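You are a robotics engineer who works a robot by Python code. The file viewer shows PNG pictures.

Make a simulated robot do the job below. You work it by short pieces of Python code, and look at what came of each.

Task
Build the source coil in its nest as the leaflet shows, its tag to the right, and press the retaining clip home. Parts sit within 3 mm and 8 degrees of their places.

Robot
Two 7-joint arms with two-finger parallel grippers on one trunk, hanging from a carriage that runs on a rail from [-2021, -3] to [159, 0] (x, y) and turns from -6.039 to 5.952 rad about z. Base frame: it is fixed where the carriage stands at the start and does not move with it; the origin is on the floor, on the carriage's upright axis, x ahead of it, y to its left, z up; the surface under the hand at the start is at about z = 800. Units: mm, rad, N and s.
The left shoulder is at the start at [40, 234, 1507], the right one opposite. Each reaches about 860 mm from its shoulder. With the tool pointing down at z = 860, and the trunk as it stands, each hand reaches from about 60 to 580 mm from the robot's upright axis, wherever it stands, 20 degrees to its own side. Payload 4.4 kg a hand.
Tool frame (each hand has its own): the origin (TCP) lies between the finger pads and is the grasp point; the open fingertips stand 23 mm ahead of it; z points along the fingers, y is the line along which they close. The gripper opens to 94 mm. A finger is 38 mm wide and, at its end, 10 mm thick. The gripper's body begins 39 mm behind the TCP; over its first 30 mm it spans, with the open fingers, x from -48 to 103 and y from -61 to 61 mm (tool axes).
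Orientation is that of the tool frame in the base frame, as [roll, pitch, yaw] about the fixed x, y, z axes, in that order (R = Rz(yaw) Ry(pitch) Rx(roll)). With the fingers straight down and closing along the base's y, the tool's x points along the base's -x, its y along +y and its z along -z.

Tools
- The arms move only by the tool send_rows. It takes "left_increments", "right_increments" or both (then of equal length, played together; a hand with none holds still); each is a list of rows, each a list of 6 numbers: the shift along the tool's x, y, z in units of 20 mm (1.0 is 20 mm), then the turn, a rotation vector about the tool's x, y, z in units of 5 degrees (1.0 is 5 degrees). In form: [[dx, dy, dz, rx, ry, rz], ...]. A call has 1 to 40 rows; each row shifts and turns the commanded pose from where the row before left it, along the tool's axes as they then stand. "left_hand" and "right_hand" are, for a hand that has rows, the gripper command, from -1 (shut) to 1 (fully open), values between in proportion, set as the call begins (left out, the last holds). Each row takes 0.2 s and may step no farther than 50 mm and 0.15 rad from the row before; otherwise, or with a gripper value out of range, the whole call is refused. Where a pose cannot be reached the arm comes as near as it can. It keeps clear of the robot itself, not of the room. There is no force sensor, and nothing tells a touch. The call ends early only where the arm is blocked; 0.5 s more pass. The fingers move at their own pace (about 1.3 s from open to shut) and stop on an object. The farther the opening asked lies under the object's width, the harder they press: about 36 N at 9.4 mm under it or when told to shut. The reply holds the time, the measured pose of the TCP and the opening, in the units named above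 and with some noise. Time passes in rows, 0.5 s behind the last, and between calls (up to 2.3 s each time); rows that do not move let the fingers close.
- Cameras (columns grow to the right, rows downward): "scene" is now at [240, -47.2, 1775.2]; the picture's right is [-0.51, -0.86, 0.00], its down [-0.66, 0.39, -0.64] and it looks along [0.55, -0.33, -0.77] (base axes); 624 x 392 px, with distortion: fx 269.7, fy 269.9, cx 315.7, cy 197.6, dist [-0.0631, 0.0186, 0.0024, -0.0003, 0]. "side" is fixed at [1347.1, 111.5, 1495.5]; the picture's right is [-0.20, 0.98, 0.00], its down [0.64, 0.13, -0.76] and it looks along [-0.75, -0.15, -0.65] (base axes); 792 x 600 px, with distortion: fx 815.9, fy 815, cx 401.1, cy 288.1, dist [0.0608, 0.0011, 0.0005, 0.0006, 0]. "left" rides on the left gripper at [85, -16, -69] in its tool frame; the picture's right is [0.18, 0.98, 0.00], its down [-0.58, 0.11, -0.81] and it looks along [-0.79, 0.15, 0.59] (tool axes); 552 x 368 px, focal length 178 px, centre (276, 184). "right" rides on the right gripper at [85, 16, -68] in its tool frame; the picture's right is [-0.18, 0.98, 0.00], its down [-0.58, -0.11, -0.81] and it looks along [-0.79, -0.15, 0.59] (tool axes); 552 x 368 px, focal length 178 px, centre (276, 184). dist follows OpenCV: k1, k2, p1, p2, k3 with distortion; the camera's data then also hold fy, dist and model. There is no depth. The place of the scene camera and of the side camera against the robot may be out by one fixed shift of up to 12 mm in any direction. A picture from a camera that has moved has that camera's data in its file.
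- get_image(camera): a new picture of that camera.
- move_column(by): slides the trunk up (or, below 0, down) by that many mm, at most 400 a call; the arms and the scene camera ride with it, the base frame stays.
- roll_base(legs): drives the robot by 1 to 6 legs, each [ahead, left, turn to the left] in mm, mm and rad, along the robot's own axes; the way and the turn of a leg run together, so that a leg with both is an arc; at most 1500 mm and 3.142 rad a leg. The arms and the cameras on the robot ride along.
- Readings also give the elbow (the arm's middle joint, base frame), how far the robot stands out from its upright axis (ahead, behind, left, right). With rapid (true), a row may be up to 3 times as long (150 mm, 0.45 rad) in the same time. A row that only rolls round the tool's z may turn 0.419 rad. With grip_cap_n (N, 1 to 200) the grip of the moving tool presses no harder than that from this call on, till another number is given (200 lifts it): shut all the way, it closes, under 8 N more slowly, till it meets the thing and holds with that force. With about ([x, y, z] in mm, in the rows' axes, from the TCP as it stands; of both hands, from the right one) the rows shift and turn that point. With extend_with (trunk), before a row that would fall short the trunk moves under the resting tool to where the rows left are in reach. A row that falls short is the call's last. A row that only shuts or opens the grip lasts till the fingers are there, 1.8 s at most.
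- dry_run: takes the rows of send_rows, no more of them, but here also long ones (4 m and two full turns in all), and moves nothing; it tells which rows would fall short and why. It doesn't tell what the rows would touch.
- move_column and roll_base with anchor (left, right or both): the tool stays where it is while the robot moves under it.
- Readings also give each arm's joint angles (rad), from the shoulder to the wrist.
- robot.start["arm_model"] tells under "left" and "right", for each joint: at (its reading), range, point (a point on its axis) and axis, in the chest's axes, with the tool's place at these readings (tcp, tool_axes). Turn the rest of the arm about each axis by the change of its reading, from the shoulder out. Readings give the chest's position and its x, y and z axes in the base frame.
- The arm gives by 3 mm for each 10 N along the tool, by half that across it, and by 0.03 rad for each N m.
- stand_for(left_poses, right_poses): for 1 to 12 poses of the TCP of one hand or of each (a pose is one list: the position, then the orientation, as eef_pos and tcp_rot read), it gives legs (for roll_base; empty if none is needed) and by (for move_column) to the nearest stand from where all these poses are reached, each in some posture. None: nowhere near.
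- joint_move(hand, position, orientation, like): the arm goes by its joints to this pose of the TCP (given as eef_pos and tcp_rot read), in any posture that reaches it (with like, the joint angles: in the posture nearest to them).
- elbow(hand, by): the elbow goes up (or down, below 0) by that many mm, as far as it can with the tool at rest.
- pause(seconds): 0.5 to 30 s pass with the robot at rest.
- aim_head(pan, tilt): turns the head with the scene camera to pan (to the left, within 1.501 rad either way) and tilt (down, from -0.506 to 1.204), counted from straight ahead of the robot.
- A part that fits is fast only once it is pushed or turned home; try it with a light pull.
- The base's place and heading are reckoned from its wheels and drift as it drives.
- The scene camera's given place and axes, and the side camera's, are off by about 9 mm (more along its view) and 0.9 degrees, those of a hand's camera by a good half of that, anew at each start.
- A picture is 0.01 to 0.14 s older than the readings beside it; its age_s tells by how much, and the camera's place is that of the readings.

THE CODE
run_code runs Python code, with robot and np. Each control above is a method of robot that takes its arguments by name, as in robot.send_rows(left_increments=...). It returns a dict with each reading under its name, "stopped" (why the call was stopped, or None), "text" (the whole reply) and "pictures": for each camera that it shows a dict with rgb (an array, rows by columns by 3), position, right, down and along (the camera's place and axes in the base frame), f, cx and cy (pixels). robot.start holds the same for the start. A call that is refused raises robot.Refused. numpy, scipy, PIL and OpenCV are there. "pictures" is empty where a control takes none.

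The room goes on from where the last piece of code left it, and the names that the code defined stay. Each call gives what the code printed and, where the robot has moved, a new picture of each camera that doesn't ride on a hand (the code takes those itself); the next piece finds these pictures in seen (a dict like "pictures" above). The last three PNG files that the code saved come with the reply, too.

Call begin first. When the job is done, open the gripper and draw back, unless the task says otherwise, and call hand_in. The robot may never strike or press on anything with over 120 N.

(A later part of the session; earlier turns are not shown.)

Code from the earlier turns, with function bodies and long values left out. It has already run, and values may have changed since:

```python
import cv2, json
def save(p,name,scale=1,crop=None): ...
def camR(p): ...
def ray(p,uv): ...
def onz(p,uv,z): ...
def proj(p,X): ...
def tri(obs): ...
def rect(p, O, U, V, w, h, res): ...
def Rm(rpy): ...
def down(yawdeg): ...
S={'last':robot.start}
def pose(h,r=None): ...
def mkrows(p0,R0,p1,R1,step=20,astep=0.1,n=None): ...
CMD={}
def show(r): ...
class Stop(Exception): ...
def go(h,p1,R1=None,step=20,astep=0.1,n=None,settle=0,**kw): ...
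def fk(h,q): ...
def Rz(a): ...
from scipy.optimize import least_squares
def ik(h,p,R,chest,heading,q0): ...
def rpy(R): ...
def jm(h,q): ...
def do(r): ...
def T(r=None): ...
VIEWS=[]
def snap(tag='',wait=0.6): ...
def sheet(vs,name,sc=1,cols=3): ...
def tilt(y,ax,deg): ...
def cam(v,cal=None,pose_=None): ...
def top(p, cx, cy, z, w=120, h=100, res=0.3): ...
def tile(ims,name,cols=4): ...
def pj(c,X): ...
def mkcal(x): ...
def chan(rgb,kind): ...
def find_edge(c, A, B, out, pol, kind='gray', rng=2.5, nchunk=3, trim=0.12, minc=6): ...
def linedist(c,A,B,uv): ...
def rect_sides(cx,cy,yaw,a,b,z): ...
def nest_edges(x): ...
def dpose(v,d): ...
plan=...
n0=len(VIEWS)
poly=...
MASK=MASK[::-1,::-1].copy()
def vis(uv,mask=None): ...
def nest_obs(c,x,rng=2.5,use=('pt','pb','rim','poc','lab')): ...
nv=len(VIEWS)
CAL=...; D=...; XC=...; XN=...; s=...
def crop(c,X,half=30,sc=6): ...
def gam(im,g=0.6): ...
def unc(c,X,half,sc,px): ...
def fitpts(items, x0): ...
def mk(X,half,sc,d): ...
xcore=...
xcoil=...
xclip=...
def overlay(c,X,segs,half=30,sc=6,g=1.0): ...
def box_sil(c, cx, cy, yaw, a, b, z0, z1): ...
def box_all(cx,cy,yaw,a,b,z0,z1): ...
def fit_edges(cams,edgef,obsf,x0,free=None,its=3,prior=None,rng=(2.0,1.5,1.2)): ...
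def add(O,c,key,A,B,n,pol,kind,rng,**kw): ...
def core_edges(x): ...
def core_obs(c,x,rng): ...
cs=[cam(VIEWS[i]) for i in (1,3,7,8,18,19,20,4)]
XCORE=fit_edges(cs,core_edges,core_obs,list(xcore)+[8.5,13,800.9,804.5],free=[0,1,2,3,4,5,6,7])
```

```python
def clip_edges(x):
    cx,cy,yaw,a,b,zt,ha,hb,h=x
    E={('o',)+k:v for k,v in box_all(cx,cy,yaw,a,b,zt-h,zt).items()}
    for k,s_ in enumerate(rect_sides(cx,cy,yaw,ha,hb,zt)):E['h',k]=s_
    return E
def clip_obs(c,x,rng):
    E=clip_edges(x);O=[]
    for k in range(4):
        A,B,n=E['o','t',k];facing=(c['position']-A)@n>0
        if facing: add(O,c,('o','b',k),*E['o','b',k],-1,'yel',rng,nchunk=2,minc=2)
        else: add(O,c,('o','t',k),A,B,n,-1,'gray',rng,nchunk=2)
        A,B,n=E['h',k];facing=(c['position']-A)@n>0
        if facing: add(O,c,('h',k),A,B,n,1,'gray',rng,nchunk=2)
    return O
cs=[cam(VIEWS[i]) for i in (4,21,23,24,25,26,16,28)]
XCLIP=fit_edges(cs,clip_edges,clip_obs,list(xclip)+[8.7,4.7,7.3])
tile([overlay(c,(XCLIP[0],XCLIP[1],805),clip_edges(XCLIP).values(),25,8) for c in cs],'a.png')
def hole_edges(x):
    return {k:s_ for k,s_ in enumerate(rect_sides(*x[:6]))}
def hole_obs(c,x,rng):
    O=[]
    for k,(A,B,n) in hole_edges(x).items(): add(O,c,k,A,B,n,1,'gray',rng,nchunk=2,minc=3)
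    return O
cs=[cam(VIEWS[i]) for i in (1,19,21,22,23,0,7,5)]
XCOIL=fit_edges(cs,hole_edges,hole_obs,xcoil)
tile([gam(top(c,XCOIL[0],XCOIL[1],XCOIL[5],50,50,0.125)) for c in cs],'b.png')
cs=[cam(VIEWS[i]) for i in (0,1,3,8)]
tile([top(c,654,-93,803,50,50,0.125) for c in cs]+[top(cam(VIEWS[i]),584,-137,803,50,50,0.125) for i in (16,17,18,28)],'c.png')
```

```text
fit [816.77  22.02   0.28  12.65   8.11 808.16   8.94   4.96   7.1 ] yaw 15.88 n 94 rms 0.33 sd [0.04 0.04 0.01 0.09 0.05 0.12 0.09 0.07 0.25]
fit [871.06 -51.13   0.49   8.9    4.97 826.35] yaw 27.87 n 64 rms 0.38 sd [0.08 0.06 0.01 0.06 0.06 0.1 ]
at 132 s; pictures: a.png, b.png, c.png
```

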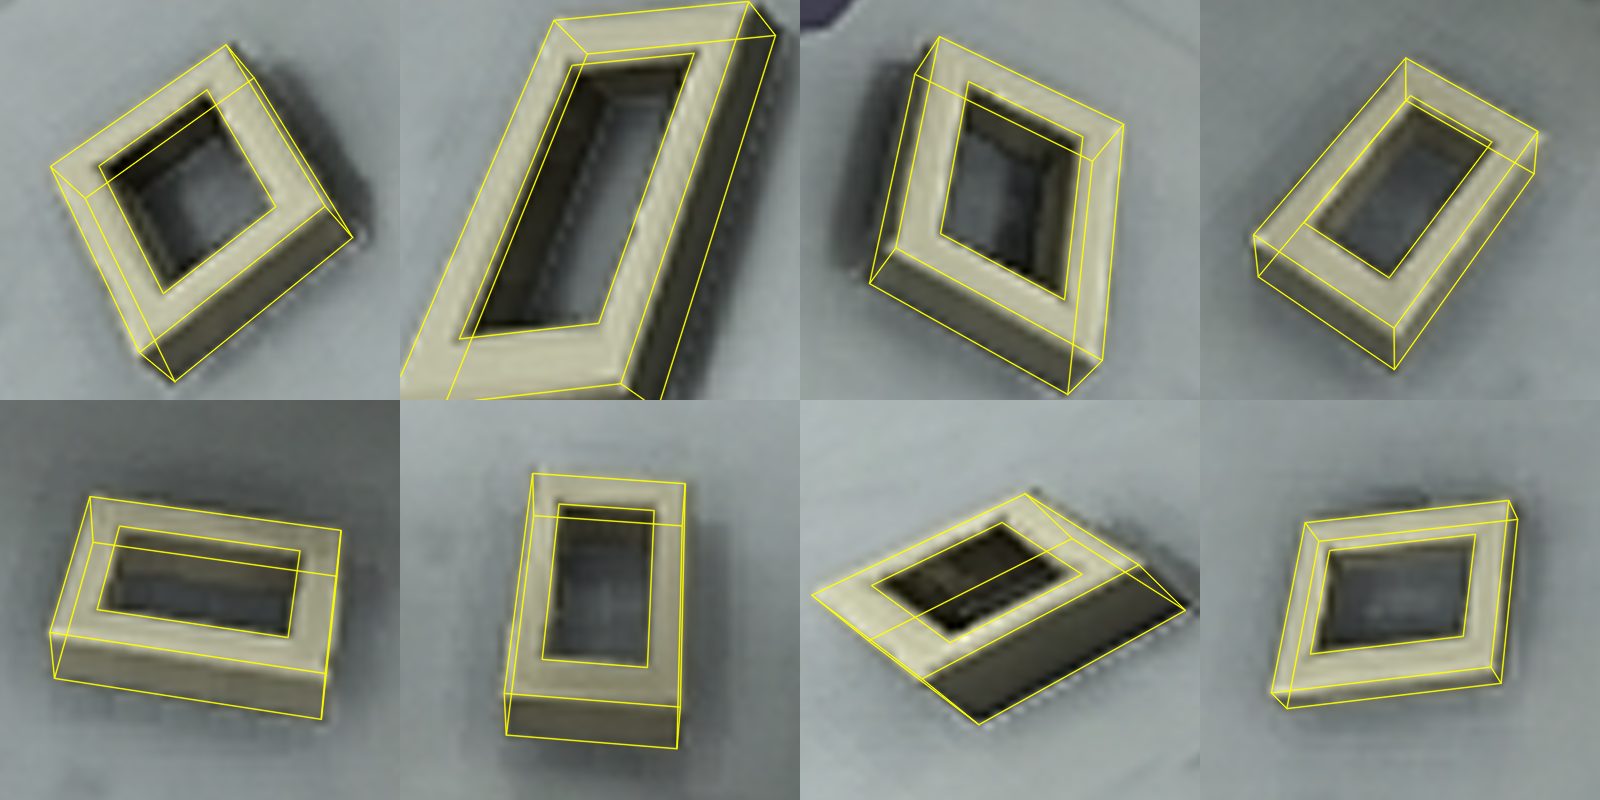

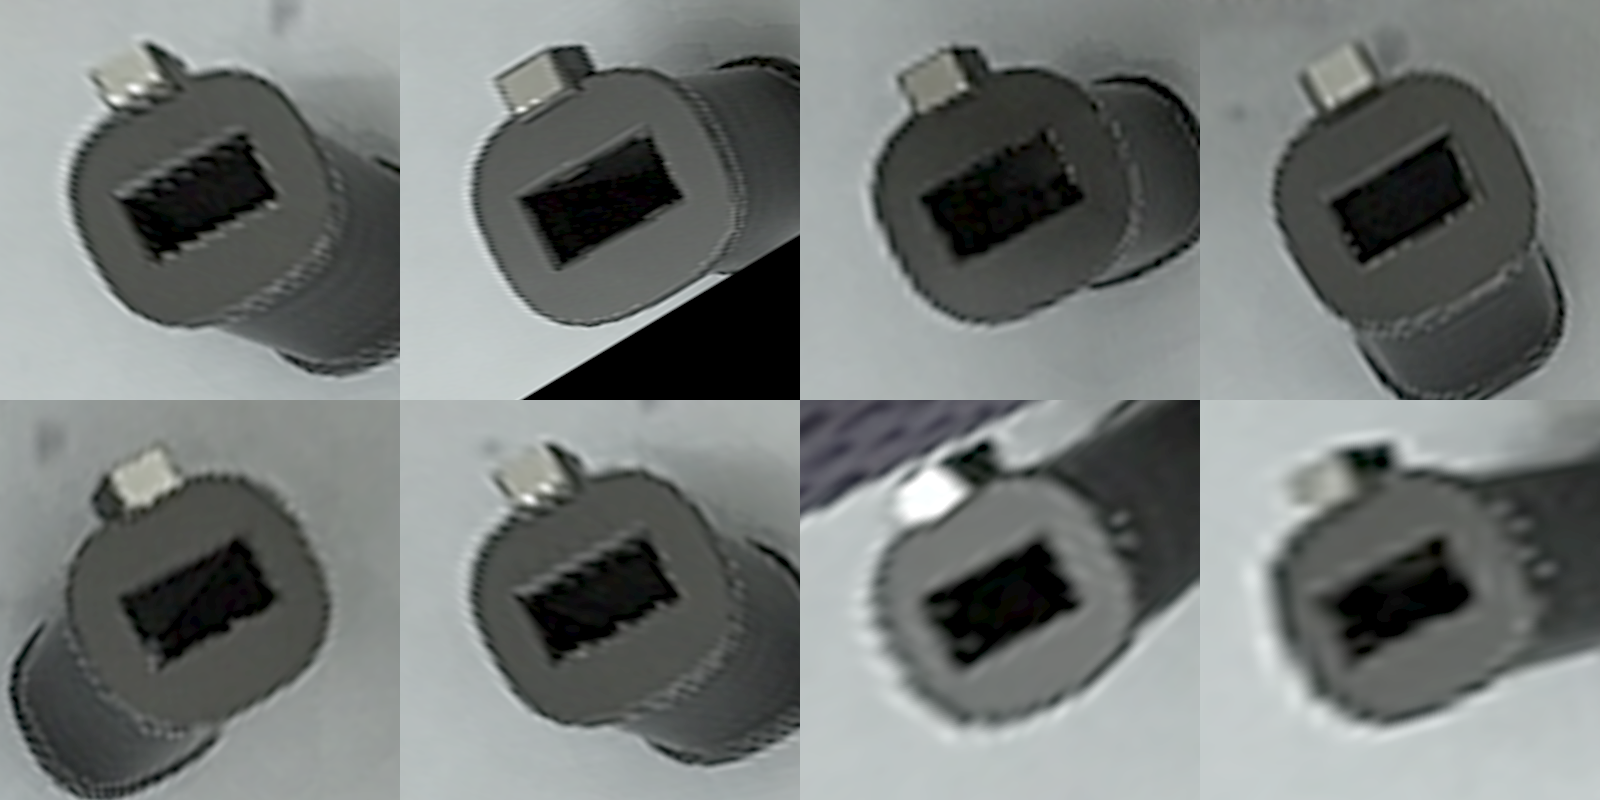

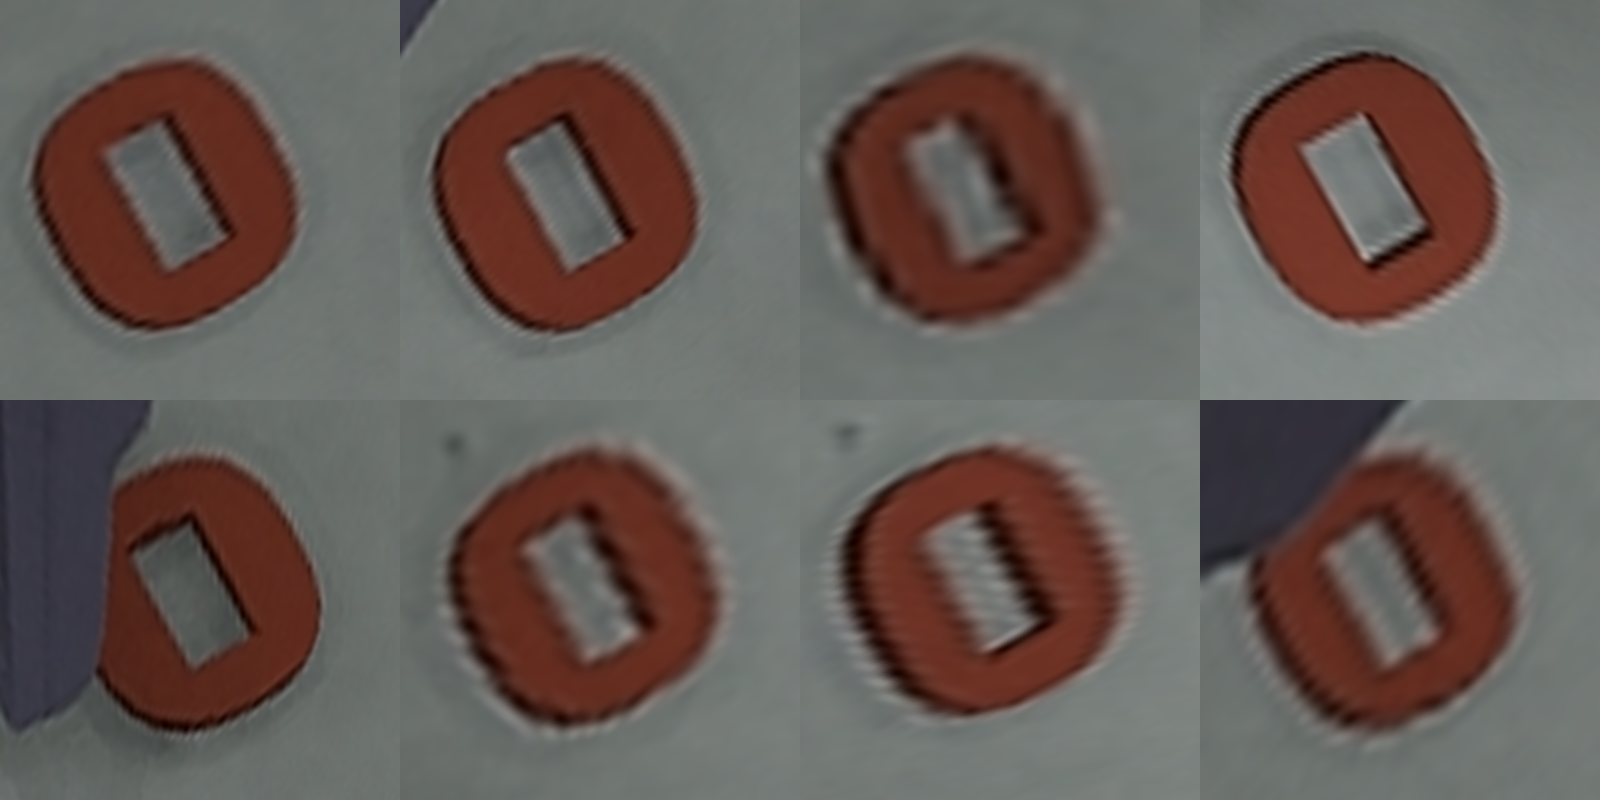

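```python
def grip(w,cap=None,n=4):
    val=-1.0 if w<=0 else min(1.0,2*w/94-1)
    kw={} if cap is None else dict(grip_cap_n=cap)
    r=robot.send_rows(left_increments=[[0.]*6]*n,left_hand=float(val),**kw);S['last']=r
    if r['stopped']: CMD.pop('left',None);raise Stop(r['stopped'])
    print('grip',w,'->',r['left_grip_width']);return r
def toolcam(v): return cam(v,CAL,(np.zeros(3),np.eye(3)))
def finger_segs(w):
    sg=[]
    for s_ in (1,-1):
        y=s_*w/2
        P_=[np.array(p,float) for p in ((19,y,-20),(19,y,23),(-19,y,23),(-19,y,-20))]
        sg+=[(P_[i],P_[i+1]) for i in range(3)]+[(P_[1],P_[1]+[0,s_*10,0])]
    return sg
go('left',(700,0,900),down(90),step=15)
FV=[]
for w in (94,60,30,0):
    grip(w,n=6);FV.append(snap('fing'))
tile([overlay(toolcam(v),(0,s_*v['w']/2,15),finger_segs(v['w']),40,5,0.7) for s_ in (1,-1) for v in FV],'a.png')
grip(50)
```

```text
grip 94 -> 93.8
29 fing meas-cmd [0.  0.5 0.2] [-2.    1.59 -0.8 ] cam in cmd [ 85.7 -16.5 -67.9] cam in meas [ 85.05 -16.68 -67.84] w 93.8 elb [623.3, 310.9, 1129.8]
grip 60 -> 59.9
30 fing meas-cmd [0.  0.5 0.2] [-2.    1.59 -0.8 ] cam in cmd [ 85.7 -16.5 -67.9] cam in meas [ 85.05 -16.68 -67.84] w 59.9 elb [623.3, 310.9, 1129.8]
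grip 30 -> 30.0
31 fing meas-cmd [0.  0.5 0.2] [-2.    1.59 -0.8 ] cam in cmd [ 85.7 -16.5 -67.9] cam in meas [ 85.05 -16.68 -67.84] w 30.0 elb [623.3, 310.9, 1129.8]
grip 0 -> 0.3
32 fing meas-cmd [0.  0.5 0.2] [-2.    1.59 -0.8 ] cam in cmd [ 85.7 -16.5 -67.9] cam in meas [ 85.05 -16.68 -67.84] w 0.3 elb [623.3, 310.9, 1129.8]
grip 50 -> 50.3
at 145 s; pictures: scene, side, a.png
```

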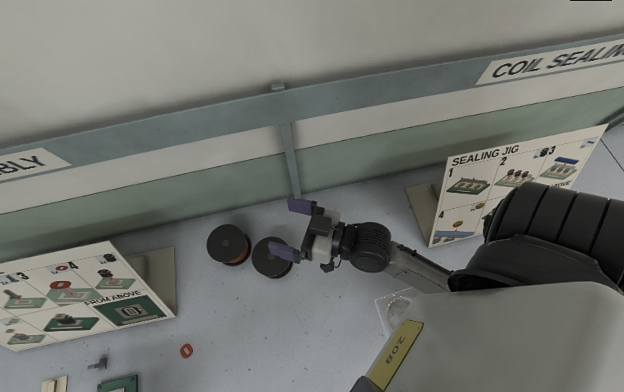

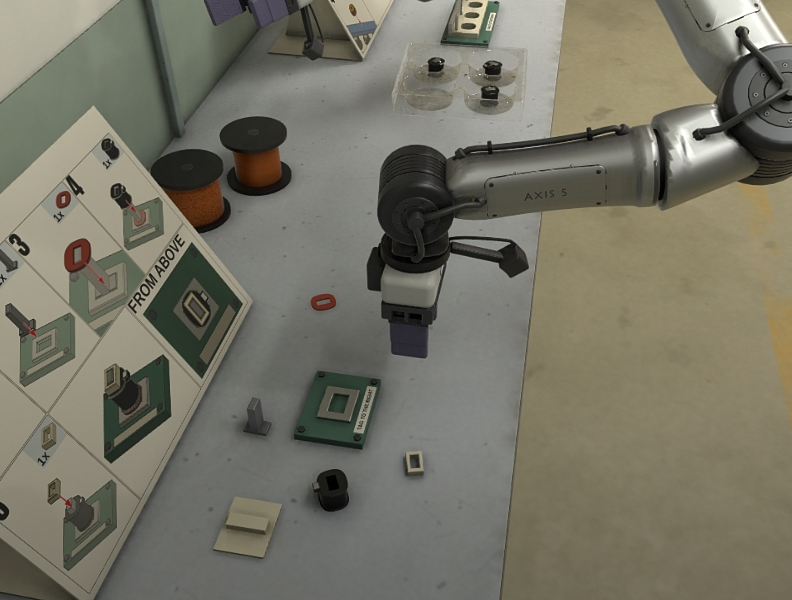

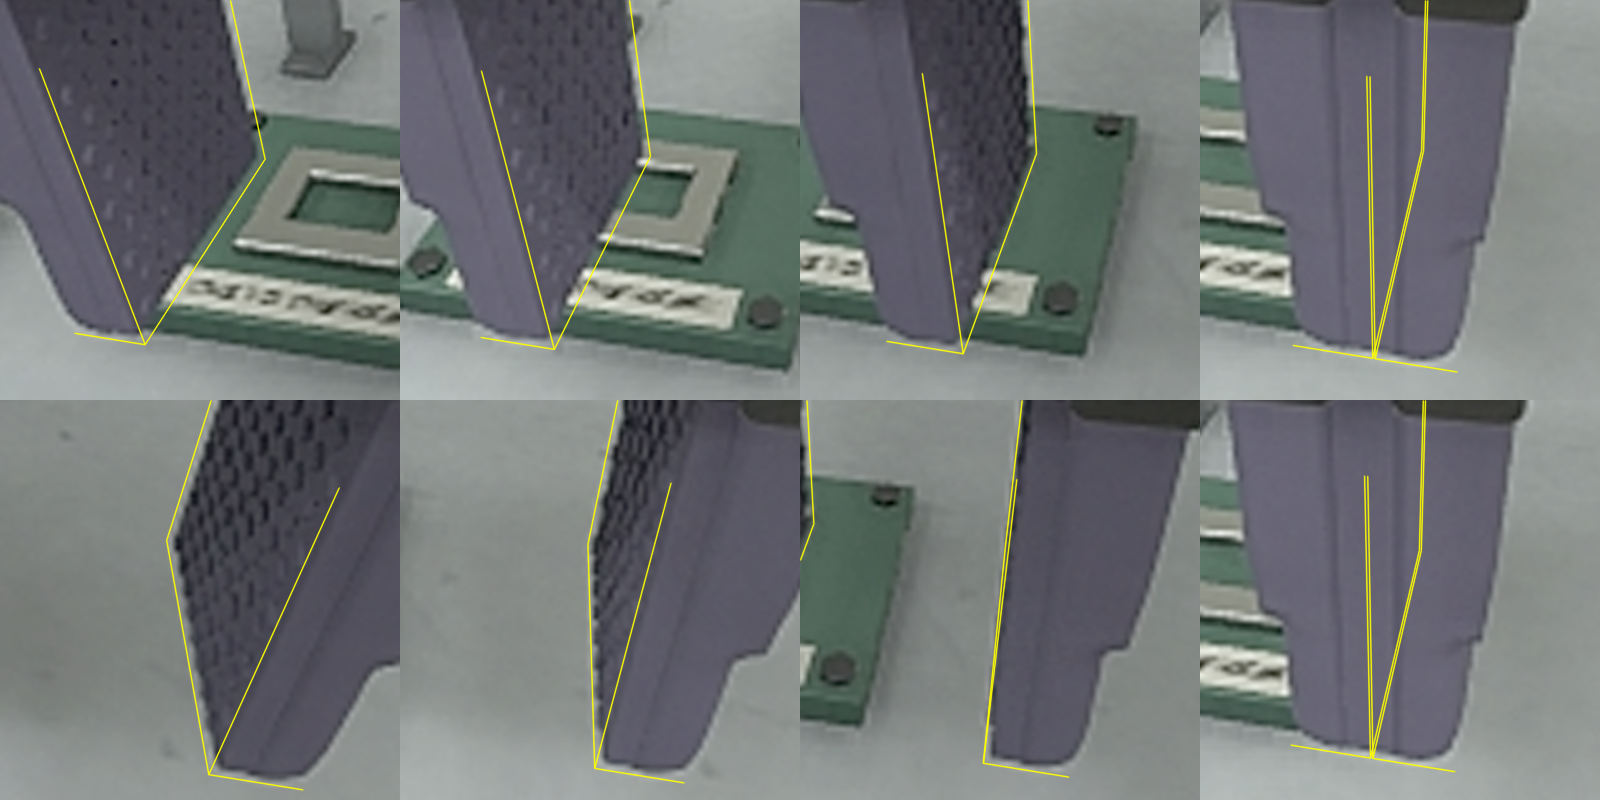

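```python
grip(40)
yc=180+np.degrees(XCORE[2])+0.5
go('left',(XCORE[0],XCORE[1],895),down(yc),step=15,astep=0.12)
go('left',(XCORE[0],XCORE[1],872),step=8)
v1=snap('core')
tile([overlay(cam(v1),(XCORE[0],XCORE[1],830),core_edges(XCORE).values(),60,6,0.8)],'a.png',1)
```

```text
grip 40 -> 40.4
33 core meas-cmd [-0.59  0.44  0.2 ] [-4.73 -2.77 -0.51] cam in cmd [ 85.47 -14.88 -68.3 ] cam in meas [ 84.65 -15.65 -68.28] w 40.4 elb [607.1, 110.3, 1035.5]
at 151 s; pictures: scene, side, a.png
```

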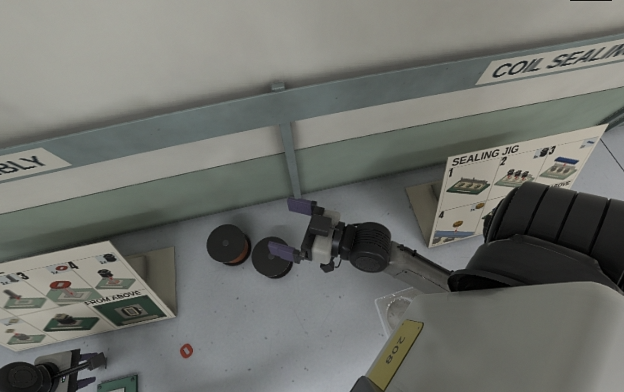

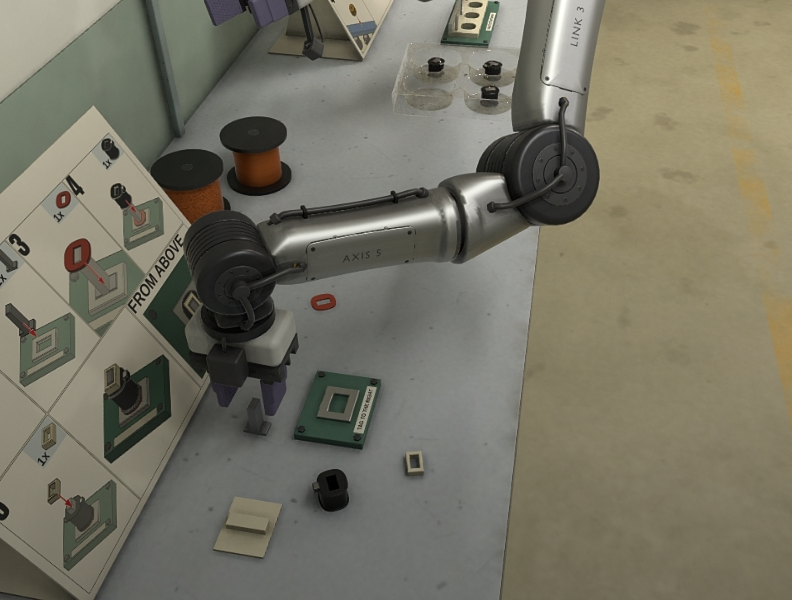

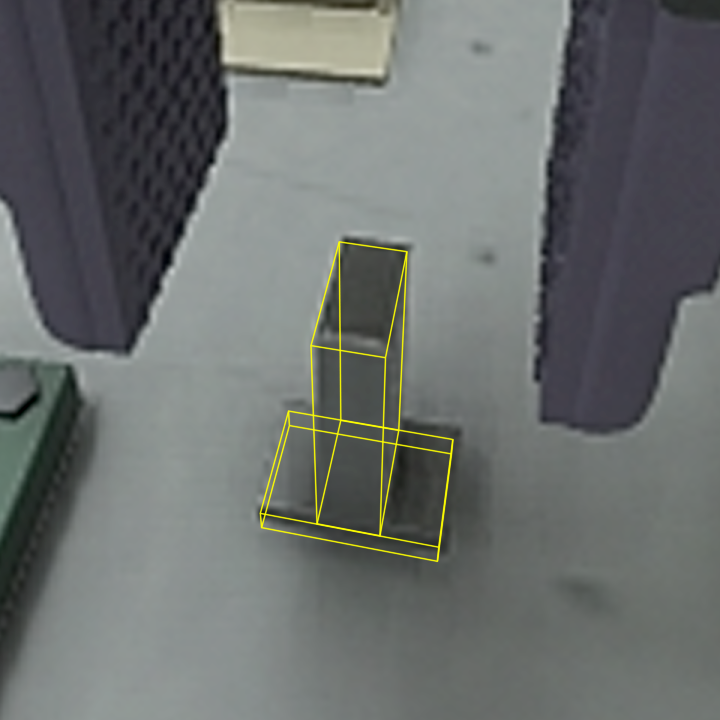

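```python
go('left',(XCORE[0]+0.3,XCORE[1]-0.5,840),step=6)
v1=snap('core')
grip(0,cap=25,n=8)
v2=snap('core held')
go('left',(XCORE[0]+0.3,XCORE[1]-0.5,885),step=8)
v3=snap('core lifted')
def totool(v,E):
    p,R=v.get('true') or v['cmd']
    return {k:(R.T@(s_[0]-p),R.T@(s_[1]-p),R.T@s_[2]) for k,s_ in E.items()}
Et=totool(v2,core_edges(XCORE))
tile([overlay(toolcam(v),(0,0,25),Et.values(),45,6,0.8) for v in (v1,v2,v3)],'a.png',3)
```

```text
34 core meas-cmd [-0.69 -0.66  1.  ] [-4.78 -3.77 -0.51] cam in cmd [ 85.52 -15.99 -67.  ] cam in meas [ 84.59 -15.64 -66.27] w 40.4 elb [599.1, 102.6, 1032.3]
grip 0 -> 7.9
35 core held meas-cmd [-0.79 -0.76  1.  ] [-4.73 -2.77 -0.51] cam in cmd [ 85.62 -16.09 -67.  ] cam in meas [ 84.66 -15.64 -66.18] w 7.9 elb [599.1, 102.6, 1032.3]
36 core lifted meas-cmd [-0.39 -0.16  0.1 ] [-4.73 -2.77 -0.51] cam in cmd [ 84.79 -14.55 -68.  ] cam in meas [ 84.2  -14.73 -68.09] w 7.9 elb [607.9, 112.1, 1037.8]
at 160 s; pictures: scene, side, a.png
```

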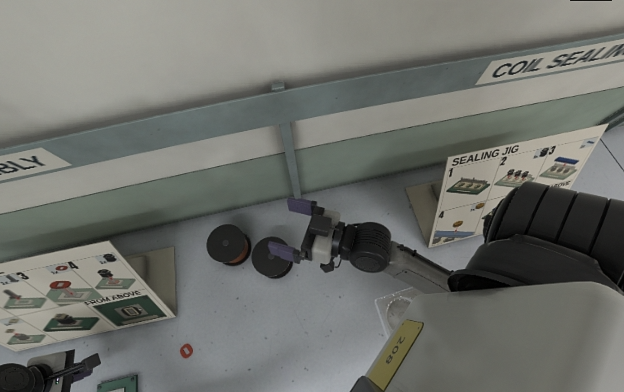

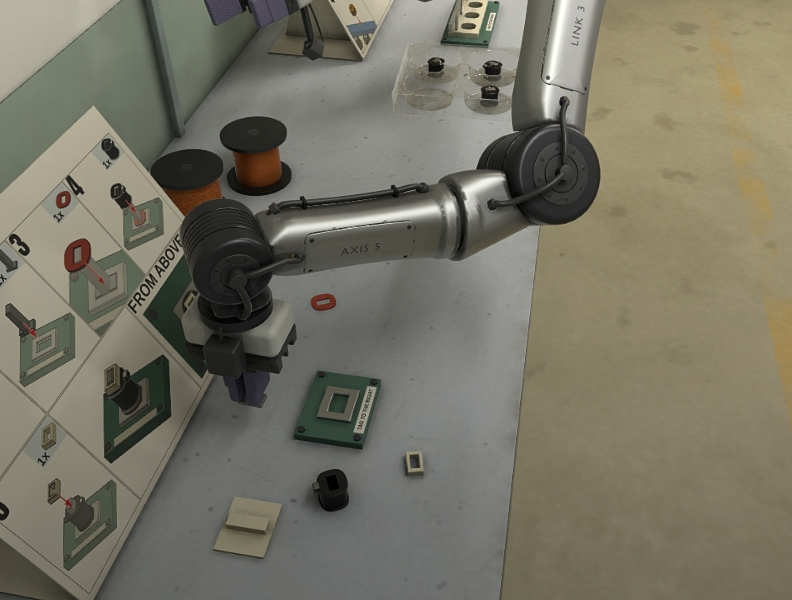

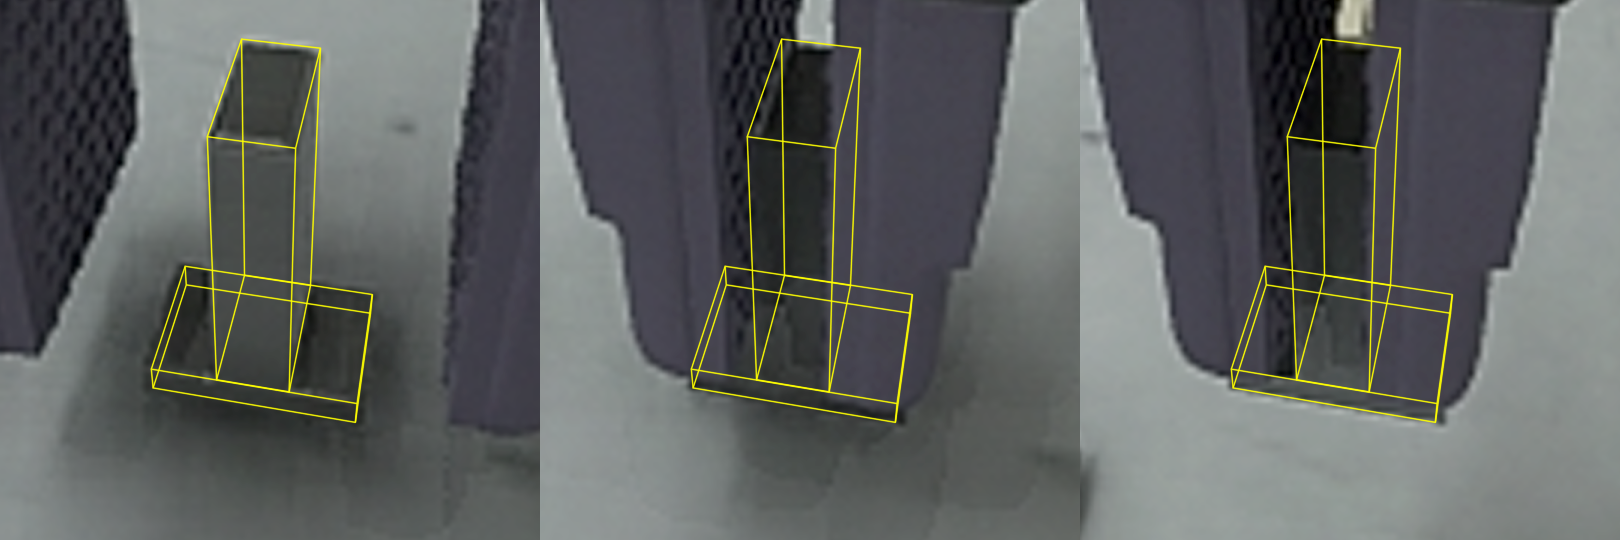

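```python
def mkmask(w,extra=()):
    m=np.zeros((368,552),np.uint8)
    cv2.fillPoly(m,[np.array([(96,0),(484,0),(440,85),(453,125),(449,172),(410,172),(140,153),(127,88)])],1);m=m[::-1,::-1].copy()
    c=dict(position=CAL['t'],right=CAL['R'][:,0],down=CAL['R'][:,1],along=CAL['R'][:,2],f=CAL['f'],cx=CAL['cx'],cy=CAL['cy'])
    hulls=list(extra)
    for s_ in (1,-1):
        hulls.append([(x,s_*(w/2+d),z) for x in (-19,19) for d,z in ((0,23),(10,23),(0,-45),(18,-45),(14,8))])
    for H in hulls:
        cv2.fillConvexPoly(m,cv2.convexHull(pj(c,H).round().astype(np.int32)),1)
    return cv2.dilate(m,np.ones((7,7),np.uint8))
def locate(v,extra=(),use=('pt','pb','rim','poc','lab'),sp=0.5,sr=0.001):
    d=np.zeros(6);m=mkmask(v['w'],extra);v['mask']=m;E=nest_edges(XN)
    for rng in (2.5,1.5,1.2):
        c=cam(v,CAL,dpose(v,d));c['mask']=m
        O=nest_obs(c,XN,rng,use)
        def f(d):
            c=cam(v,CAL,dpose(v,d))
            return np.concatenate([linedist(c,*E[k][:2],uv)/0.2 for k,uv in O]+[d/np.array([sp]*3+[sr]*3)])
        s=least_squares(f,d,loss='soft_l1',x_scale='jac');d=s.x
    v['true']=dpose(v,d)
    print('locate: true-cmd',d[:3],1000*d[3:],'n',len(s.fun)-6,'rms %.2f'%(0.2*np.sqrt(np.mean(s.fun[:-6]**2))),'sd',np.sqrt(np.diag(np.linalg.inv(s.jac.T@s.jac)))[:3],'true',v['true'][0])
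    return d
def boxpts(a,b,z0,z1,cx=0,cy=0): return [(cx+sx*a,cy+sy*b,z) for sx in (1,-1) for sy in (1,-1) for z in (z0,z1)]
def toworld(v,E,col=(0,255,255)):
    p,R=v.get('true') or v['cmd']
    return [(R@s_[0]+p,R@s_[1]+p,None,col) for s_ in E.values()]
NX,NY=XN[:2]
go('left',(NX,NY-0.3,885),down(89.9),step=12,astep=0.1)
go('left',(NX,NY-0.3,859),step=6)
v=snap('core over nest',1.0);d=locate(v,[boxpts(8,13,0,39.5)])
tile([overlay(cam(v),(NX,NY,815),list(nest_edges(XN).values())+toworld(v,Et),75,7,0.8)],'a.png',1)
```

```text
37 core over nest meas-cmd [ 1.67  0.05 -0.4 ] [-0.99  5.59  0.95] cam in cmd [ 86.63 -14.68 -68.  ] cam in meas [ 86.52 -16.65 -68.39] w 7.9 elb [631.2, 217.4, 1078.8]
locate: true-cmd [ 0.35  0.1  -0.44] [0.06 0.14 0.11] n 24 rms 0.20 sd [0.09 0.09 0.16] true [759.48 -74.25 858.56]
at 166 s; pictures: scene, side, a.png
```

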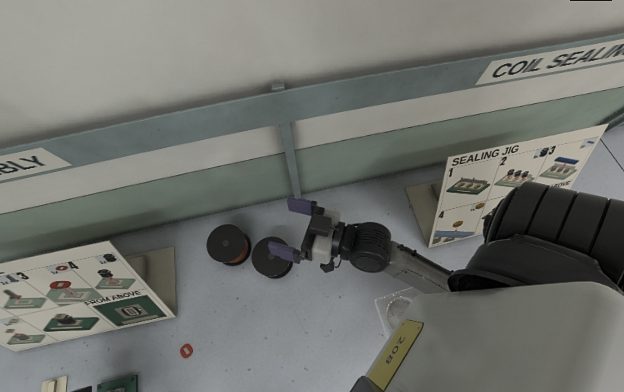

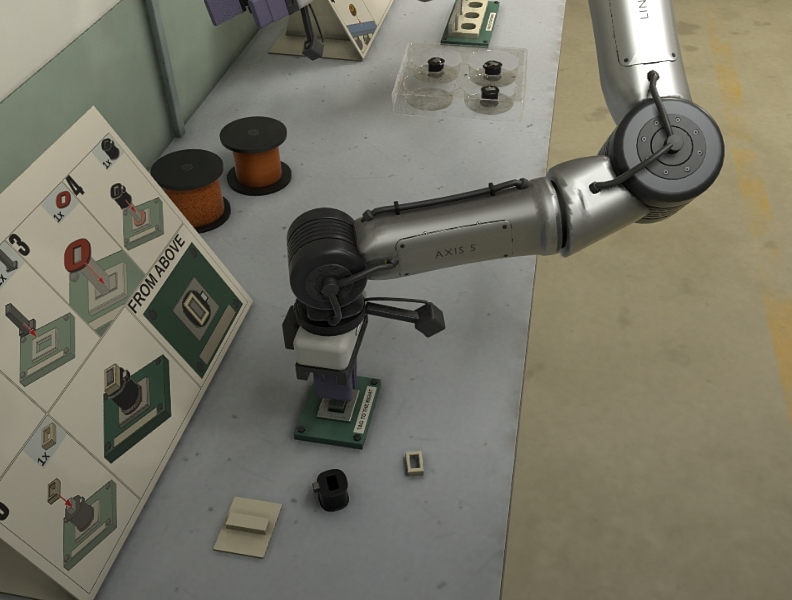

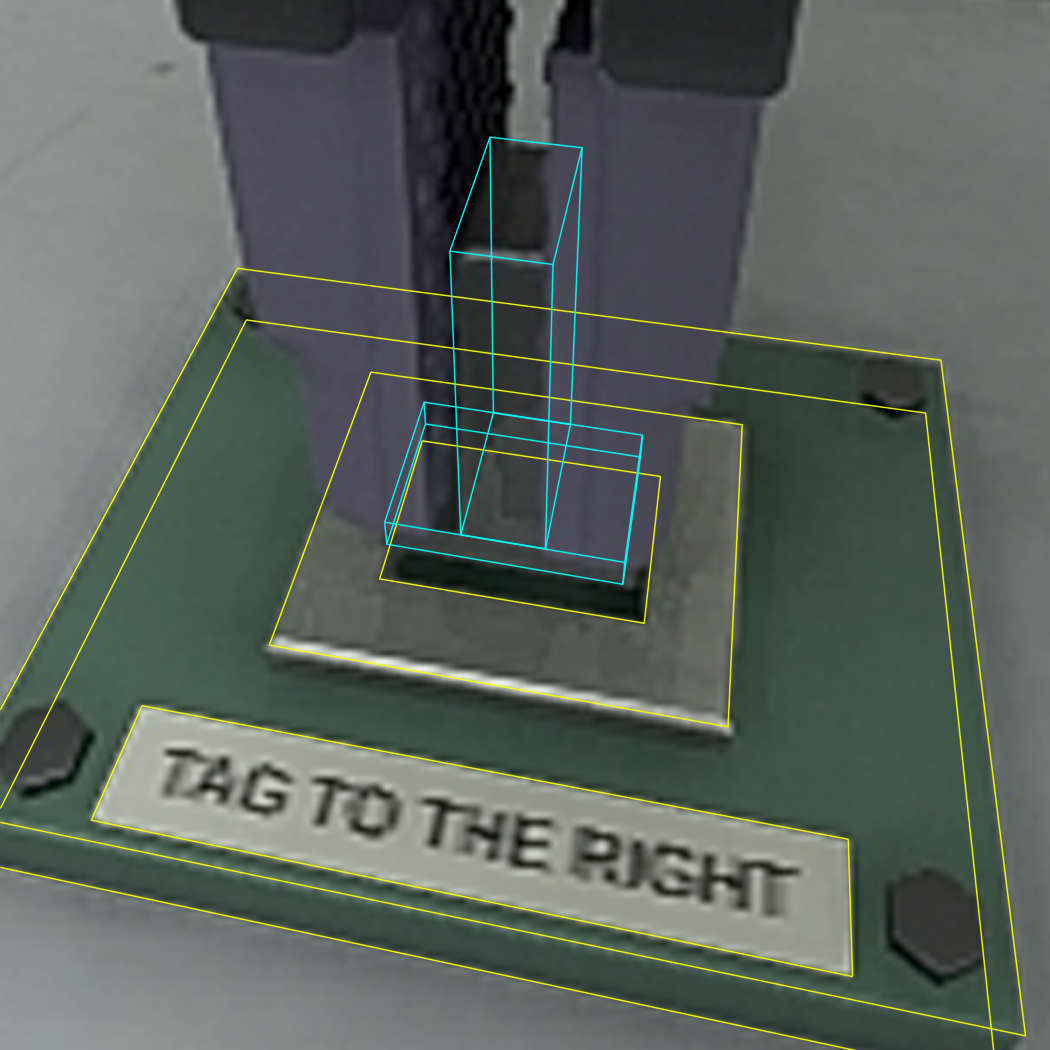

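```python
ims=[]
for z in (855.5,853,851.3,850.2):
    go('left',(NX-0.3,NY-0.4,z),step=1.5)
    v=snap('core in',0.6);d=locate(v,[boxpts(8,13,0,39.5)])
    ims.append(overlay(cam(v),(NX,NY,822),toworld(v,Et),45,6,0.7))
    if d[2]>0.8: break
tile(ims,'a.png',2)
```

```text
38 core in meas-cmd [ 1.97 -0.35  0.  ] [-0.99  5.59  0.95] cam in cmd [ 85.03 -13.88 -67.4 ] cam in meas [ 85.32 -16.15 -67.4 ] w 7.9 elb [627.0, 218.9, 1077.8]
locate: true-cmd [ 0.44  0.21 -0.06] [0.07 0.14 0.16] n 21 rms 0.25 sd [0.08 0.08 0.15] true [759.27 -74.24 855.44]
39 core in meas-cmd [ 0.57  1.25 -0.1 ] [-0.99  5.59 -0.05] cam in cmd [ 85.93 -14.18 -68.3 ] cam in meas [ 84.61 -15.13 -68.4 ] w 7.9 elb [627.6, 221.6, 1080.7]
locate: true-cmd [0.37 0.11 0.02] [0.04 0.15 0.03] n 21 rms 0.21 sd [0.08 0.08 0.15] true [759.2  -74.34 853.02]
40 core in meas-cmd [ 0.07  0.25 -0.3 ] [-0.99  5.59  0.95] cam in cmd [ 84.73 -14.08 -69.  ] cam in meas [ 84.42 -14.46 -69.3 ] w 7.9 elb [628.0, 216.5, 1076.9]
locate: true-cmd [ 0.36  0.05 -0.03] [0.04 0.2  0.14] n 21 rms 0.19 sd [0.08 0.08 0.14] true [759.19 -74.41 851.27]
41 core in meas-cmd [1.17 0.95 0.3 ] [-0.99  5.59  0.95] cam in cmd [ 85.73 -13.78 -67.5 ] cam in meas [ 84.72 -15.24 -67.2 ] w 7.9 elb [628.0, 216.5, 1076.9]
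locate: true-cmd [ 0.47  0.04 -0.01] [0.02 0.26 0.04] n 20 rms 0.16 sd [0.08 0.08 0.14] true [759.3  -74.41 850.19]
at 171 s; pictures: scene, side, a.png
```

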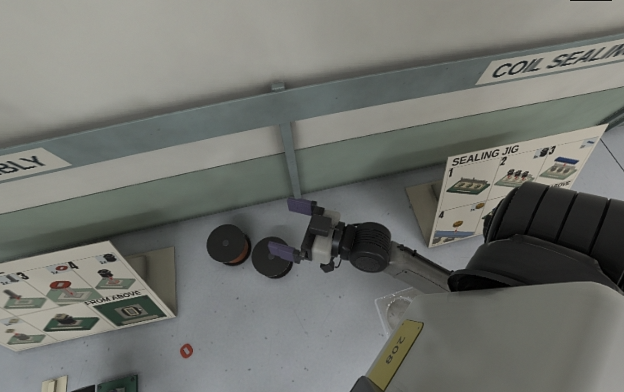

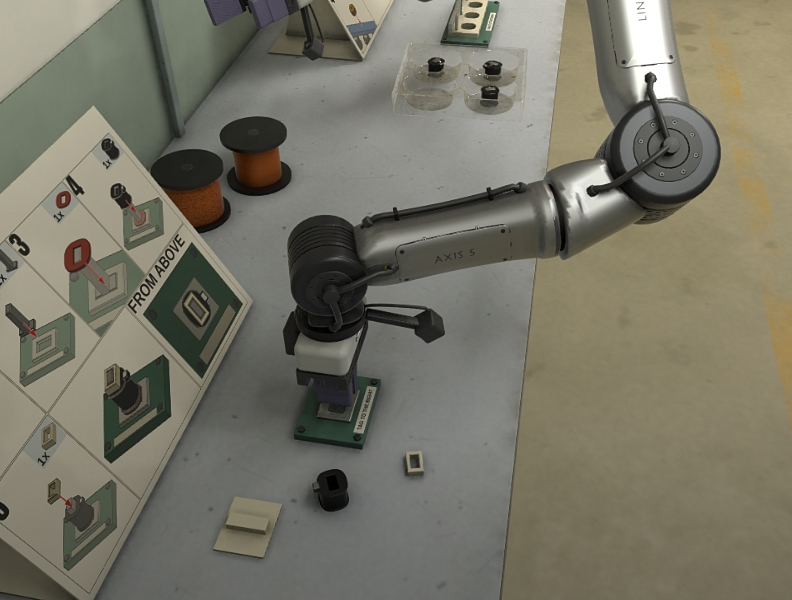

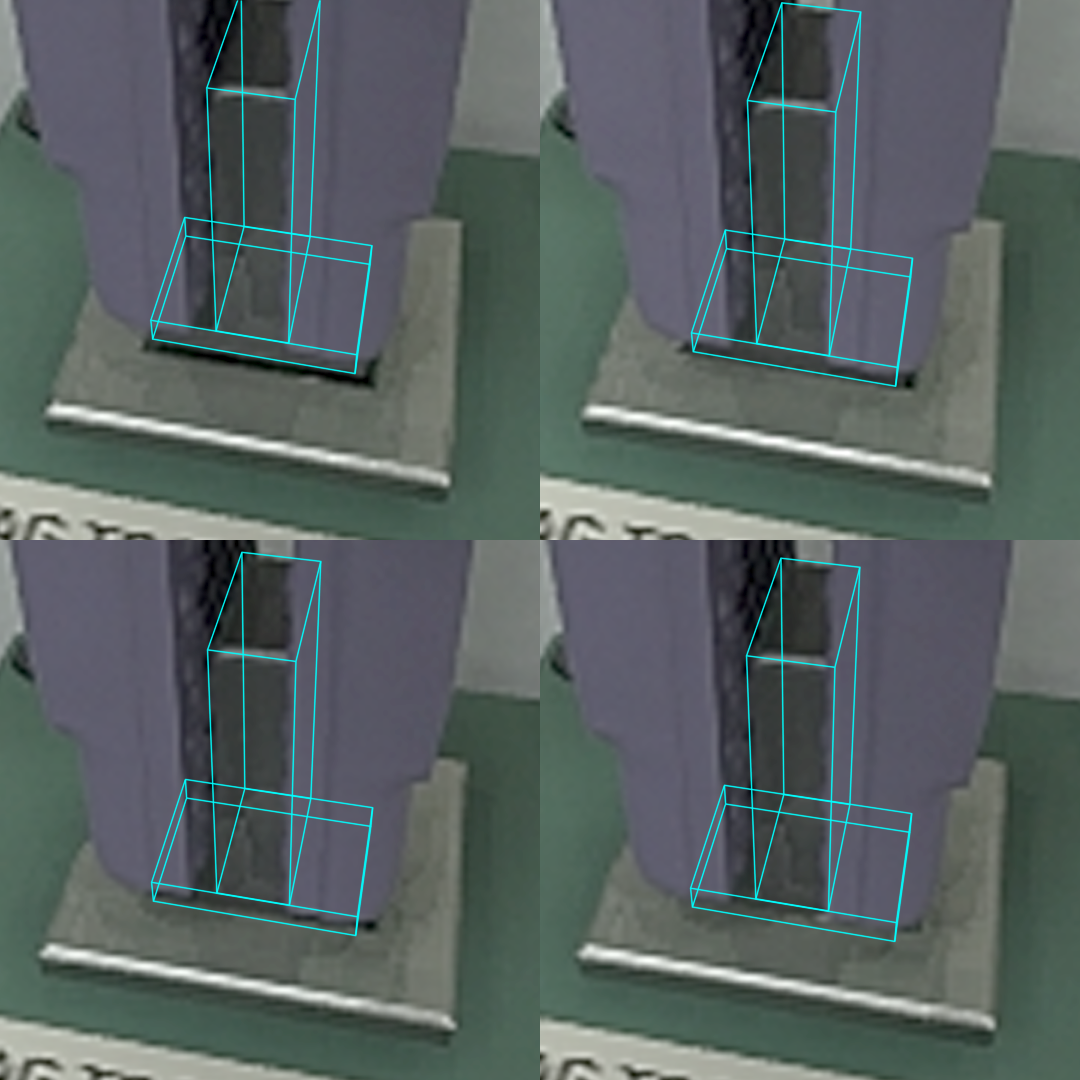

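```python
for z in (849.4,848.6):
    go('left',(NX-0.3,NY-0.4,z),step=1.5)
    v=snap('core in',0.6);d=locate(v,[boxpts(8,13,0,39.5)])
    if d[2]>0.8: break
go('left',(NX-0.3,NY-0.4,849.6),step=1.5)
grip(40,n=6)
CV=[]
v=snap('core placed');locate(v);CV.append(v)
go('left',(NX-0.3,NY-0.4,885),step=8)
grip(94)
for y in (90,45,135,180):
    go('left',(NX,NY,885),down(y),astep=0.14);v=snap('core placed',0.8);locate(v,[boxpts(9,9,30,70)]);CV.append(v)
def camm(v):
    c=cam(v);c['mask']=v.get('mask');return c
def post_obs(c,x,rng):
    cx,cy,yaw,a,b,zt,fa,fb,z0,zf=x;O=[]
    for k,(A,B,n) in box_sil(c,cx,cy,yaw,a,b,zf+12,zt).items():
        if k[0]!='b': add(O,c,('p',)+k,A,B,n,0,'r',rng,nchunk=3,minc=4)
    return O
XP0=[NX,NY,np.pi/2,8.0,4.05,852.1,8,12.7,810.9,814.9]
tile([overlay(cam(v),(NX,NY,832),core_edges(XP0).values(),40,6,0.8) for v in CV],'a.png',3)
```

```text
42 core in meas-cmd [1.27 0.85 1.1 ] [-0.99  5.59  0.95] cam in cmd [ 85.73 -13.78 -68.3 ] cam in meas [ 84.82 -15.34 -67.2 ] w 7.9 elb [628.0, 216.5, 1076.9]
locate: true-cmd [ 0.57 -0.02  0.71] [0.07 0.19 0.12] n 20 rms 0.18 sd [0.08 0.08 0.15] true [759.4  -74.47 850.11]
43 core in meas-cmd [1.27 0.85 1.9 ] [-1.    3.59  0.95] cam in cmd [ 85.73 -13.68 -69.1 ] cam in meas [ 84.82 -15.11 -67.23] w 7.9 elb [628.0, 216.5, 1076.9]
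locate: true-cmd [ 0.61 -0.04  1.53] [0.06 0.2  0.17] n 20 rms 0.18 sd [0.08 0.08 0.15] true [759.44 -74.49 850.13]
grip 40 -> 40.2
44 core placed meas-cmd [ 1.47 -0.75  0.2 ] [-1.    3.59  0.95] cam in cmd [ 85.23 -14.78 -66.5 ] cam in meas [ 85.92 -16.41 -66.33] w 40.2 elb [627.0, 217.4, 1075.5]
locate: true-cmd [ 0.55  0.01 -0.33] [-0.01 -0.01 -0.04] n 24 rms 0.12 sd [0.07 0.09 0.15] true [759.38 -74.44 849.27]
grip 94 -> 93.7
45 core placed meas-cmd [ 1.67  1.45 -1.7 ] [-1.    3.59 -0.8 ] cam in cmd [ 85.35 -14.23 -67.5 ] cam in meas [ 83.82 -16.22 -69.23] w 93.7 elb [639.6, 225.3, 1089.2]
locate: true-cmd [ 0.81 -0.   -0.59] [-0.03 -0.08 -0.31] n 25 rms 0.07 sd [0.09 0.1  0.17] true [759.94 -74.06 884.41]
46 core placed meas-cmd [ 1.27  1.45 -1.9 ] [3.25 1.84 1.6 ] cam in cmd [ 86.57 -14.63 -67.  ] cam in meas [ 84.73 -14.61 -68.76] w 93.7 elb [655.5, 229.9, 1111.8]
locate: true-cmd [ 0.54  0.18 -0.87] [-0.29 -0.11 -0.6 ] n 22 rms 0.18 sd [0.14 0.1  0.23] true [759.67 -73.88 884.13]
47 core placed meas-cmd [ 1.17  0.35 -1.1 ] [-0.41  1.83 -5.19] cam in cmd [ 84.7  -13.49 -67.3 ] cam in meas [ 85.27 -15.12 -68.29] w 93.7 elb [617.7, 218.4, 1062.2]
locate: true-cmd [ 0.48  0.01 -0.29] [-0.16 -0.33 -0.77] n 23 rms 0.18 sd [0.11 0.1  0.21] true [759.61 -74.04 884.71]
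48 core placed meas-cmd [ 1.17  0.35 -1.1 ] [-3.59  2.01 -4.59] cam in cmd [ 84.33 -14.75 -67.4 ] cam in meas [ 85.57 -15.74 -68.27] w 93.7 elb [585.3, 204.1, 1029.3]
locate: true-cmd [ 0.67  0.12 -0.44] [-0.06  0.01 -0.33] n 25 rms 0.21 sd [0.12 0.11 0.23] true [759.8  -73.93 884.56]
at 189 s; pictures: scene, side, a.png
```

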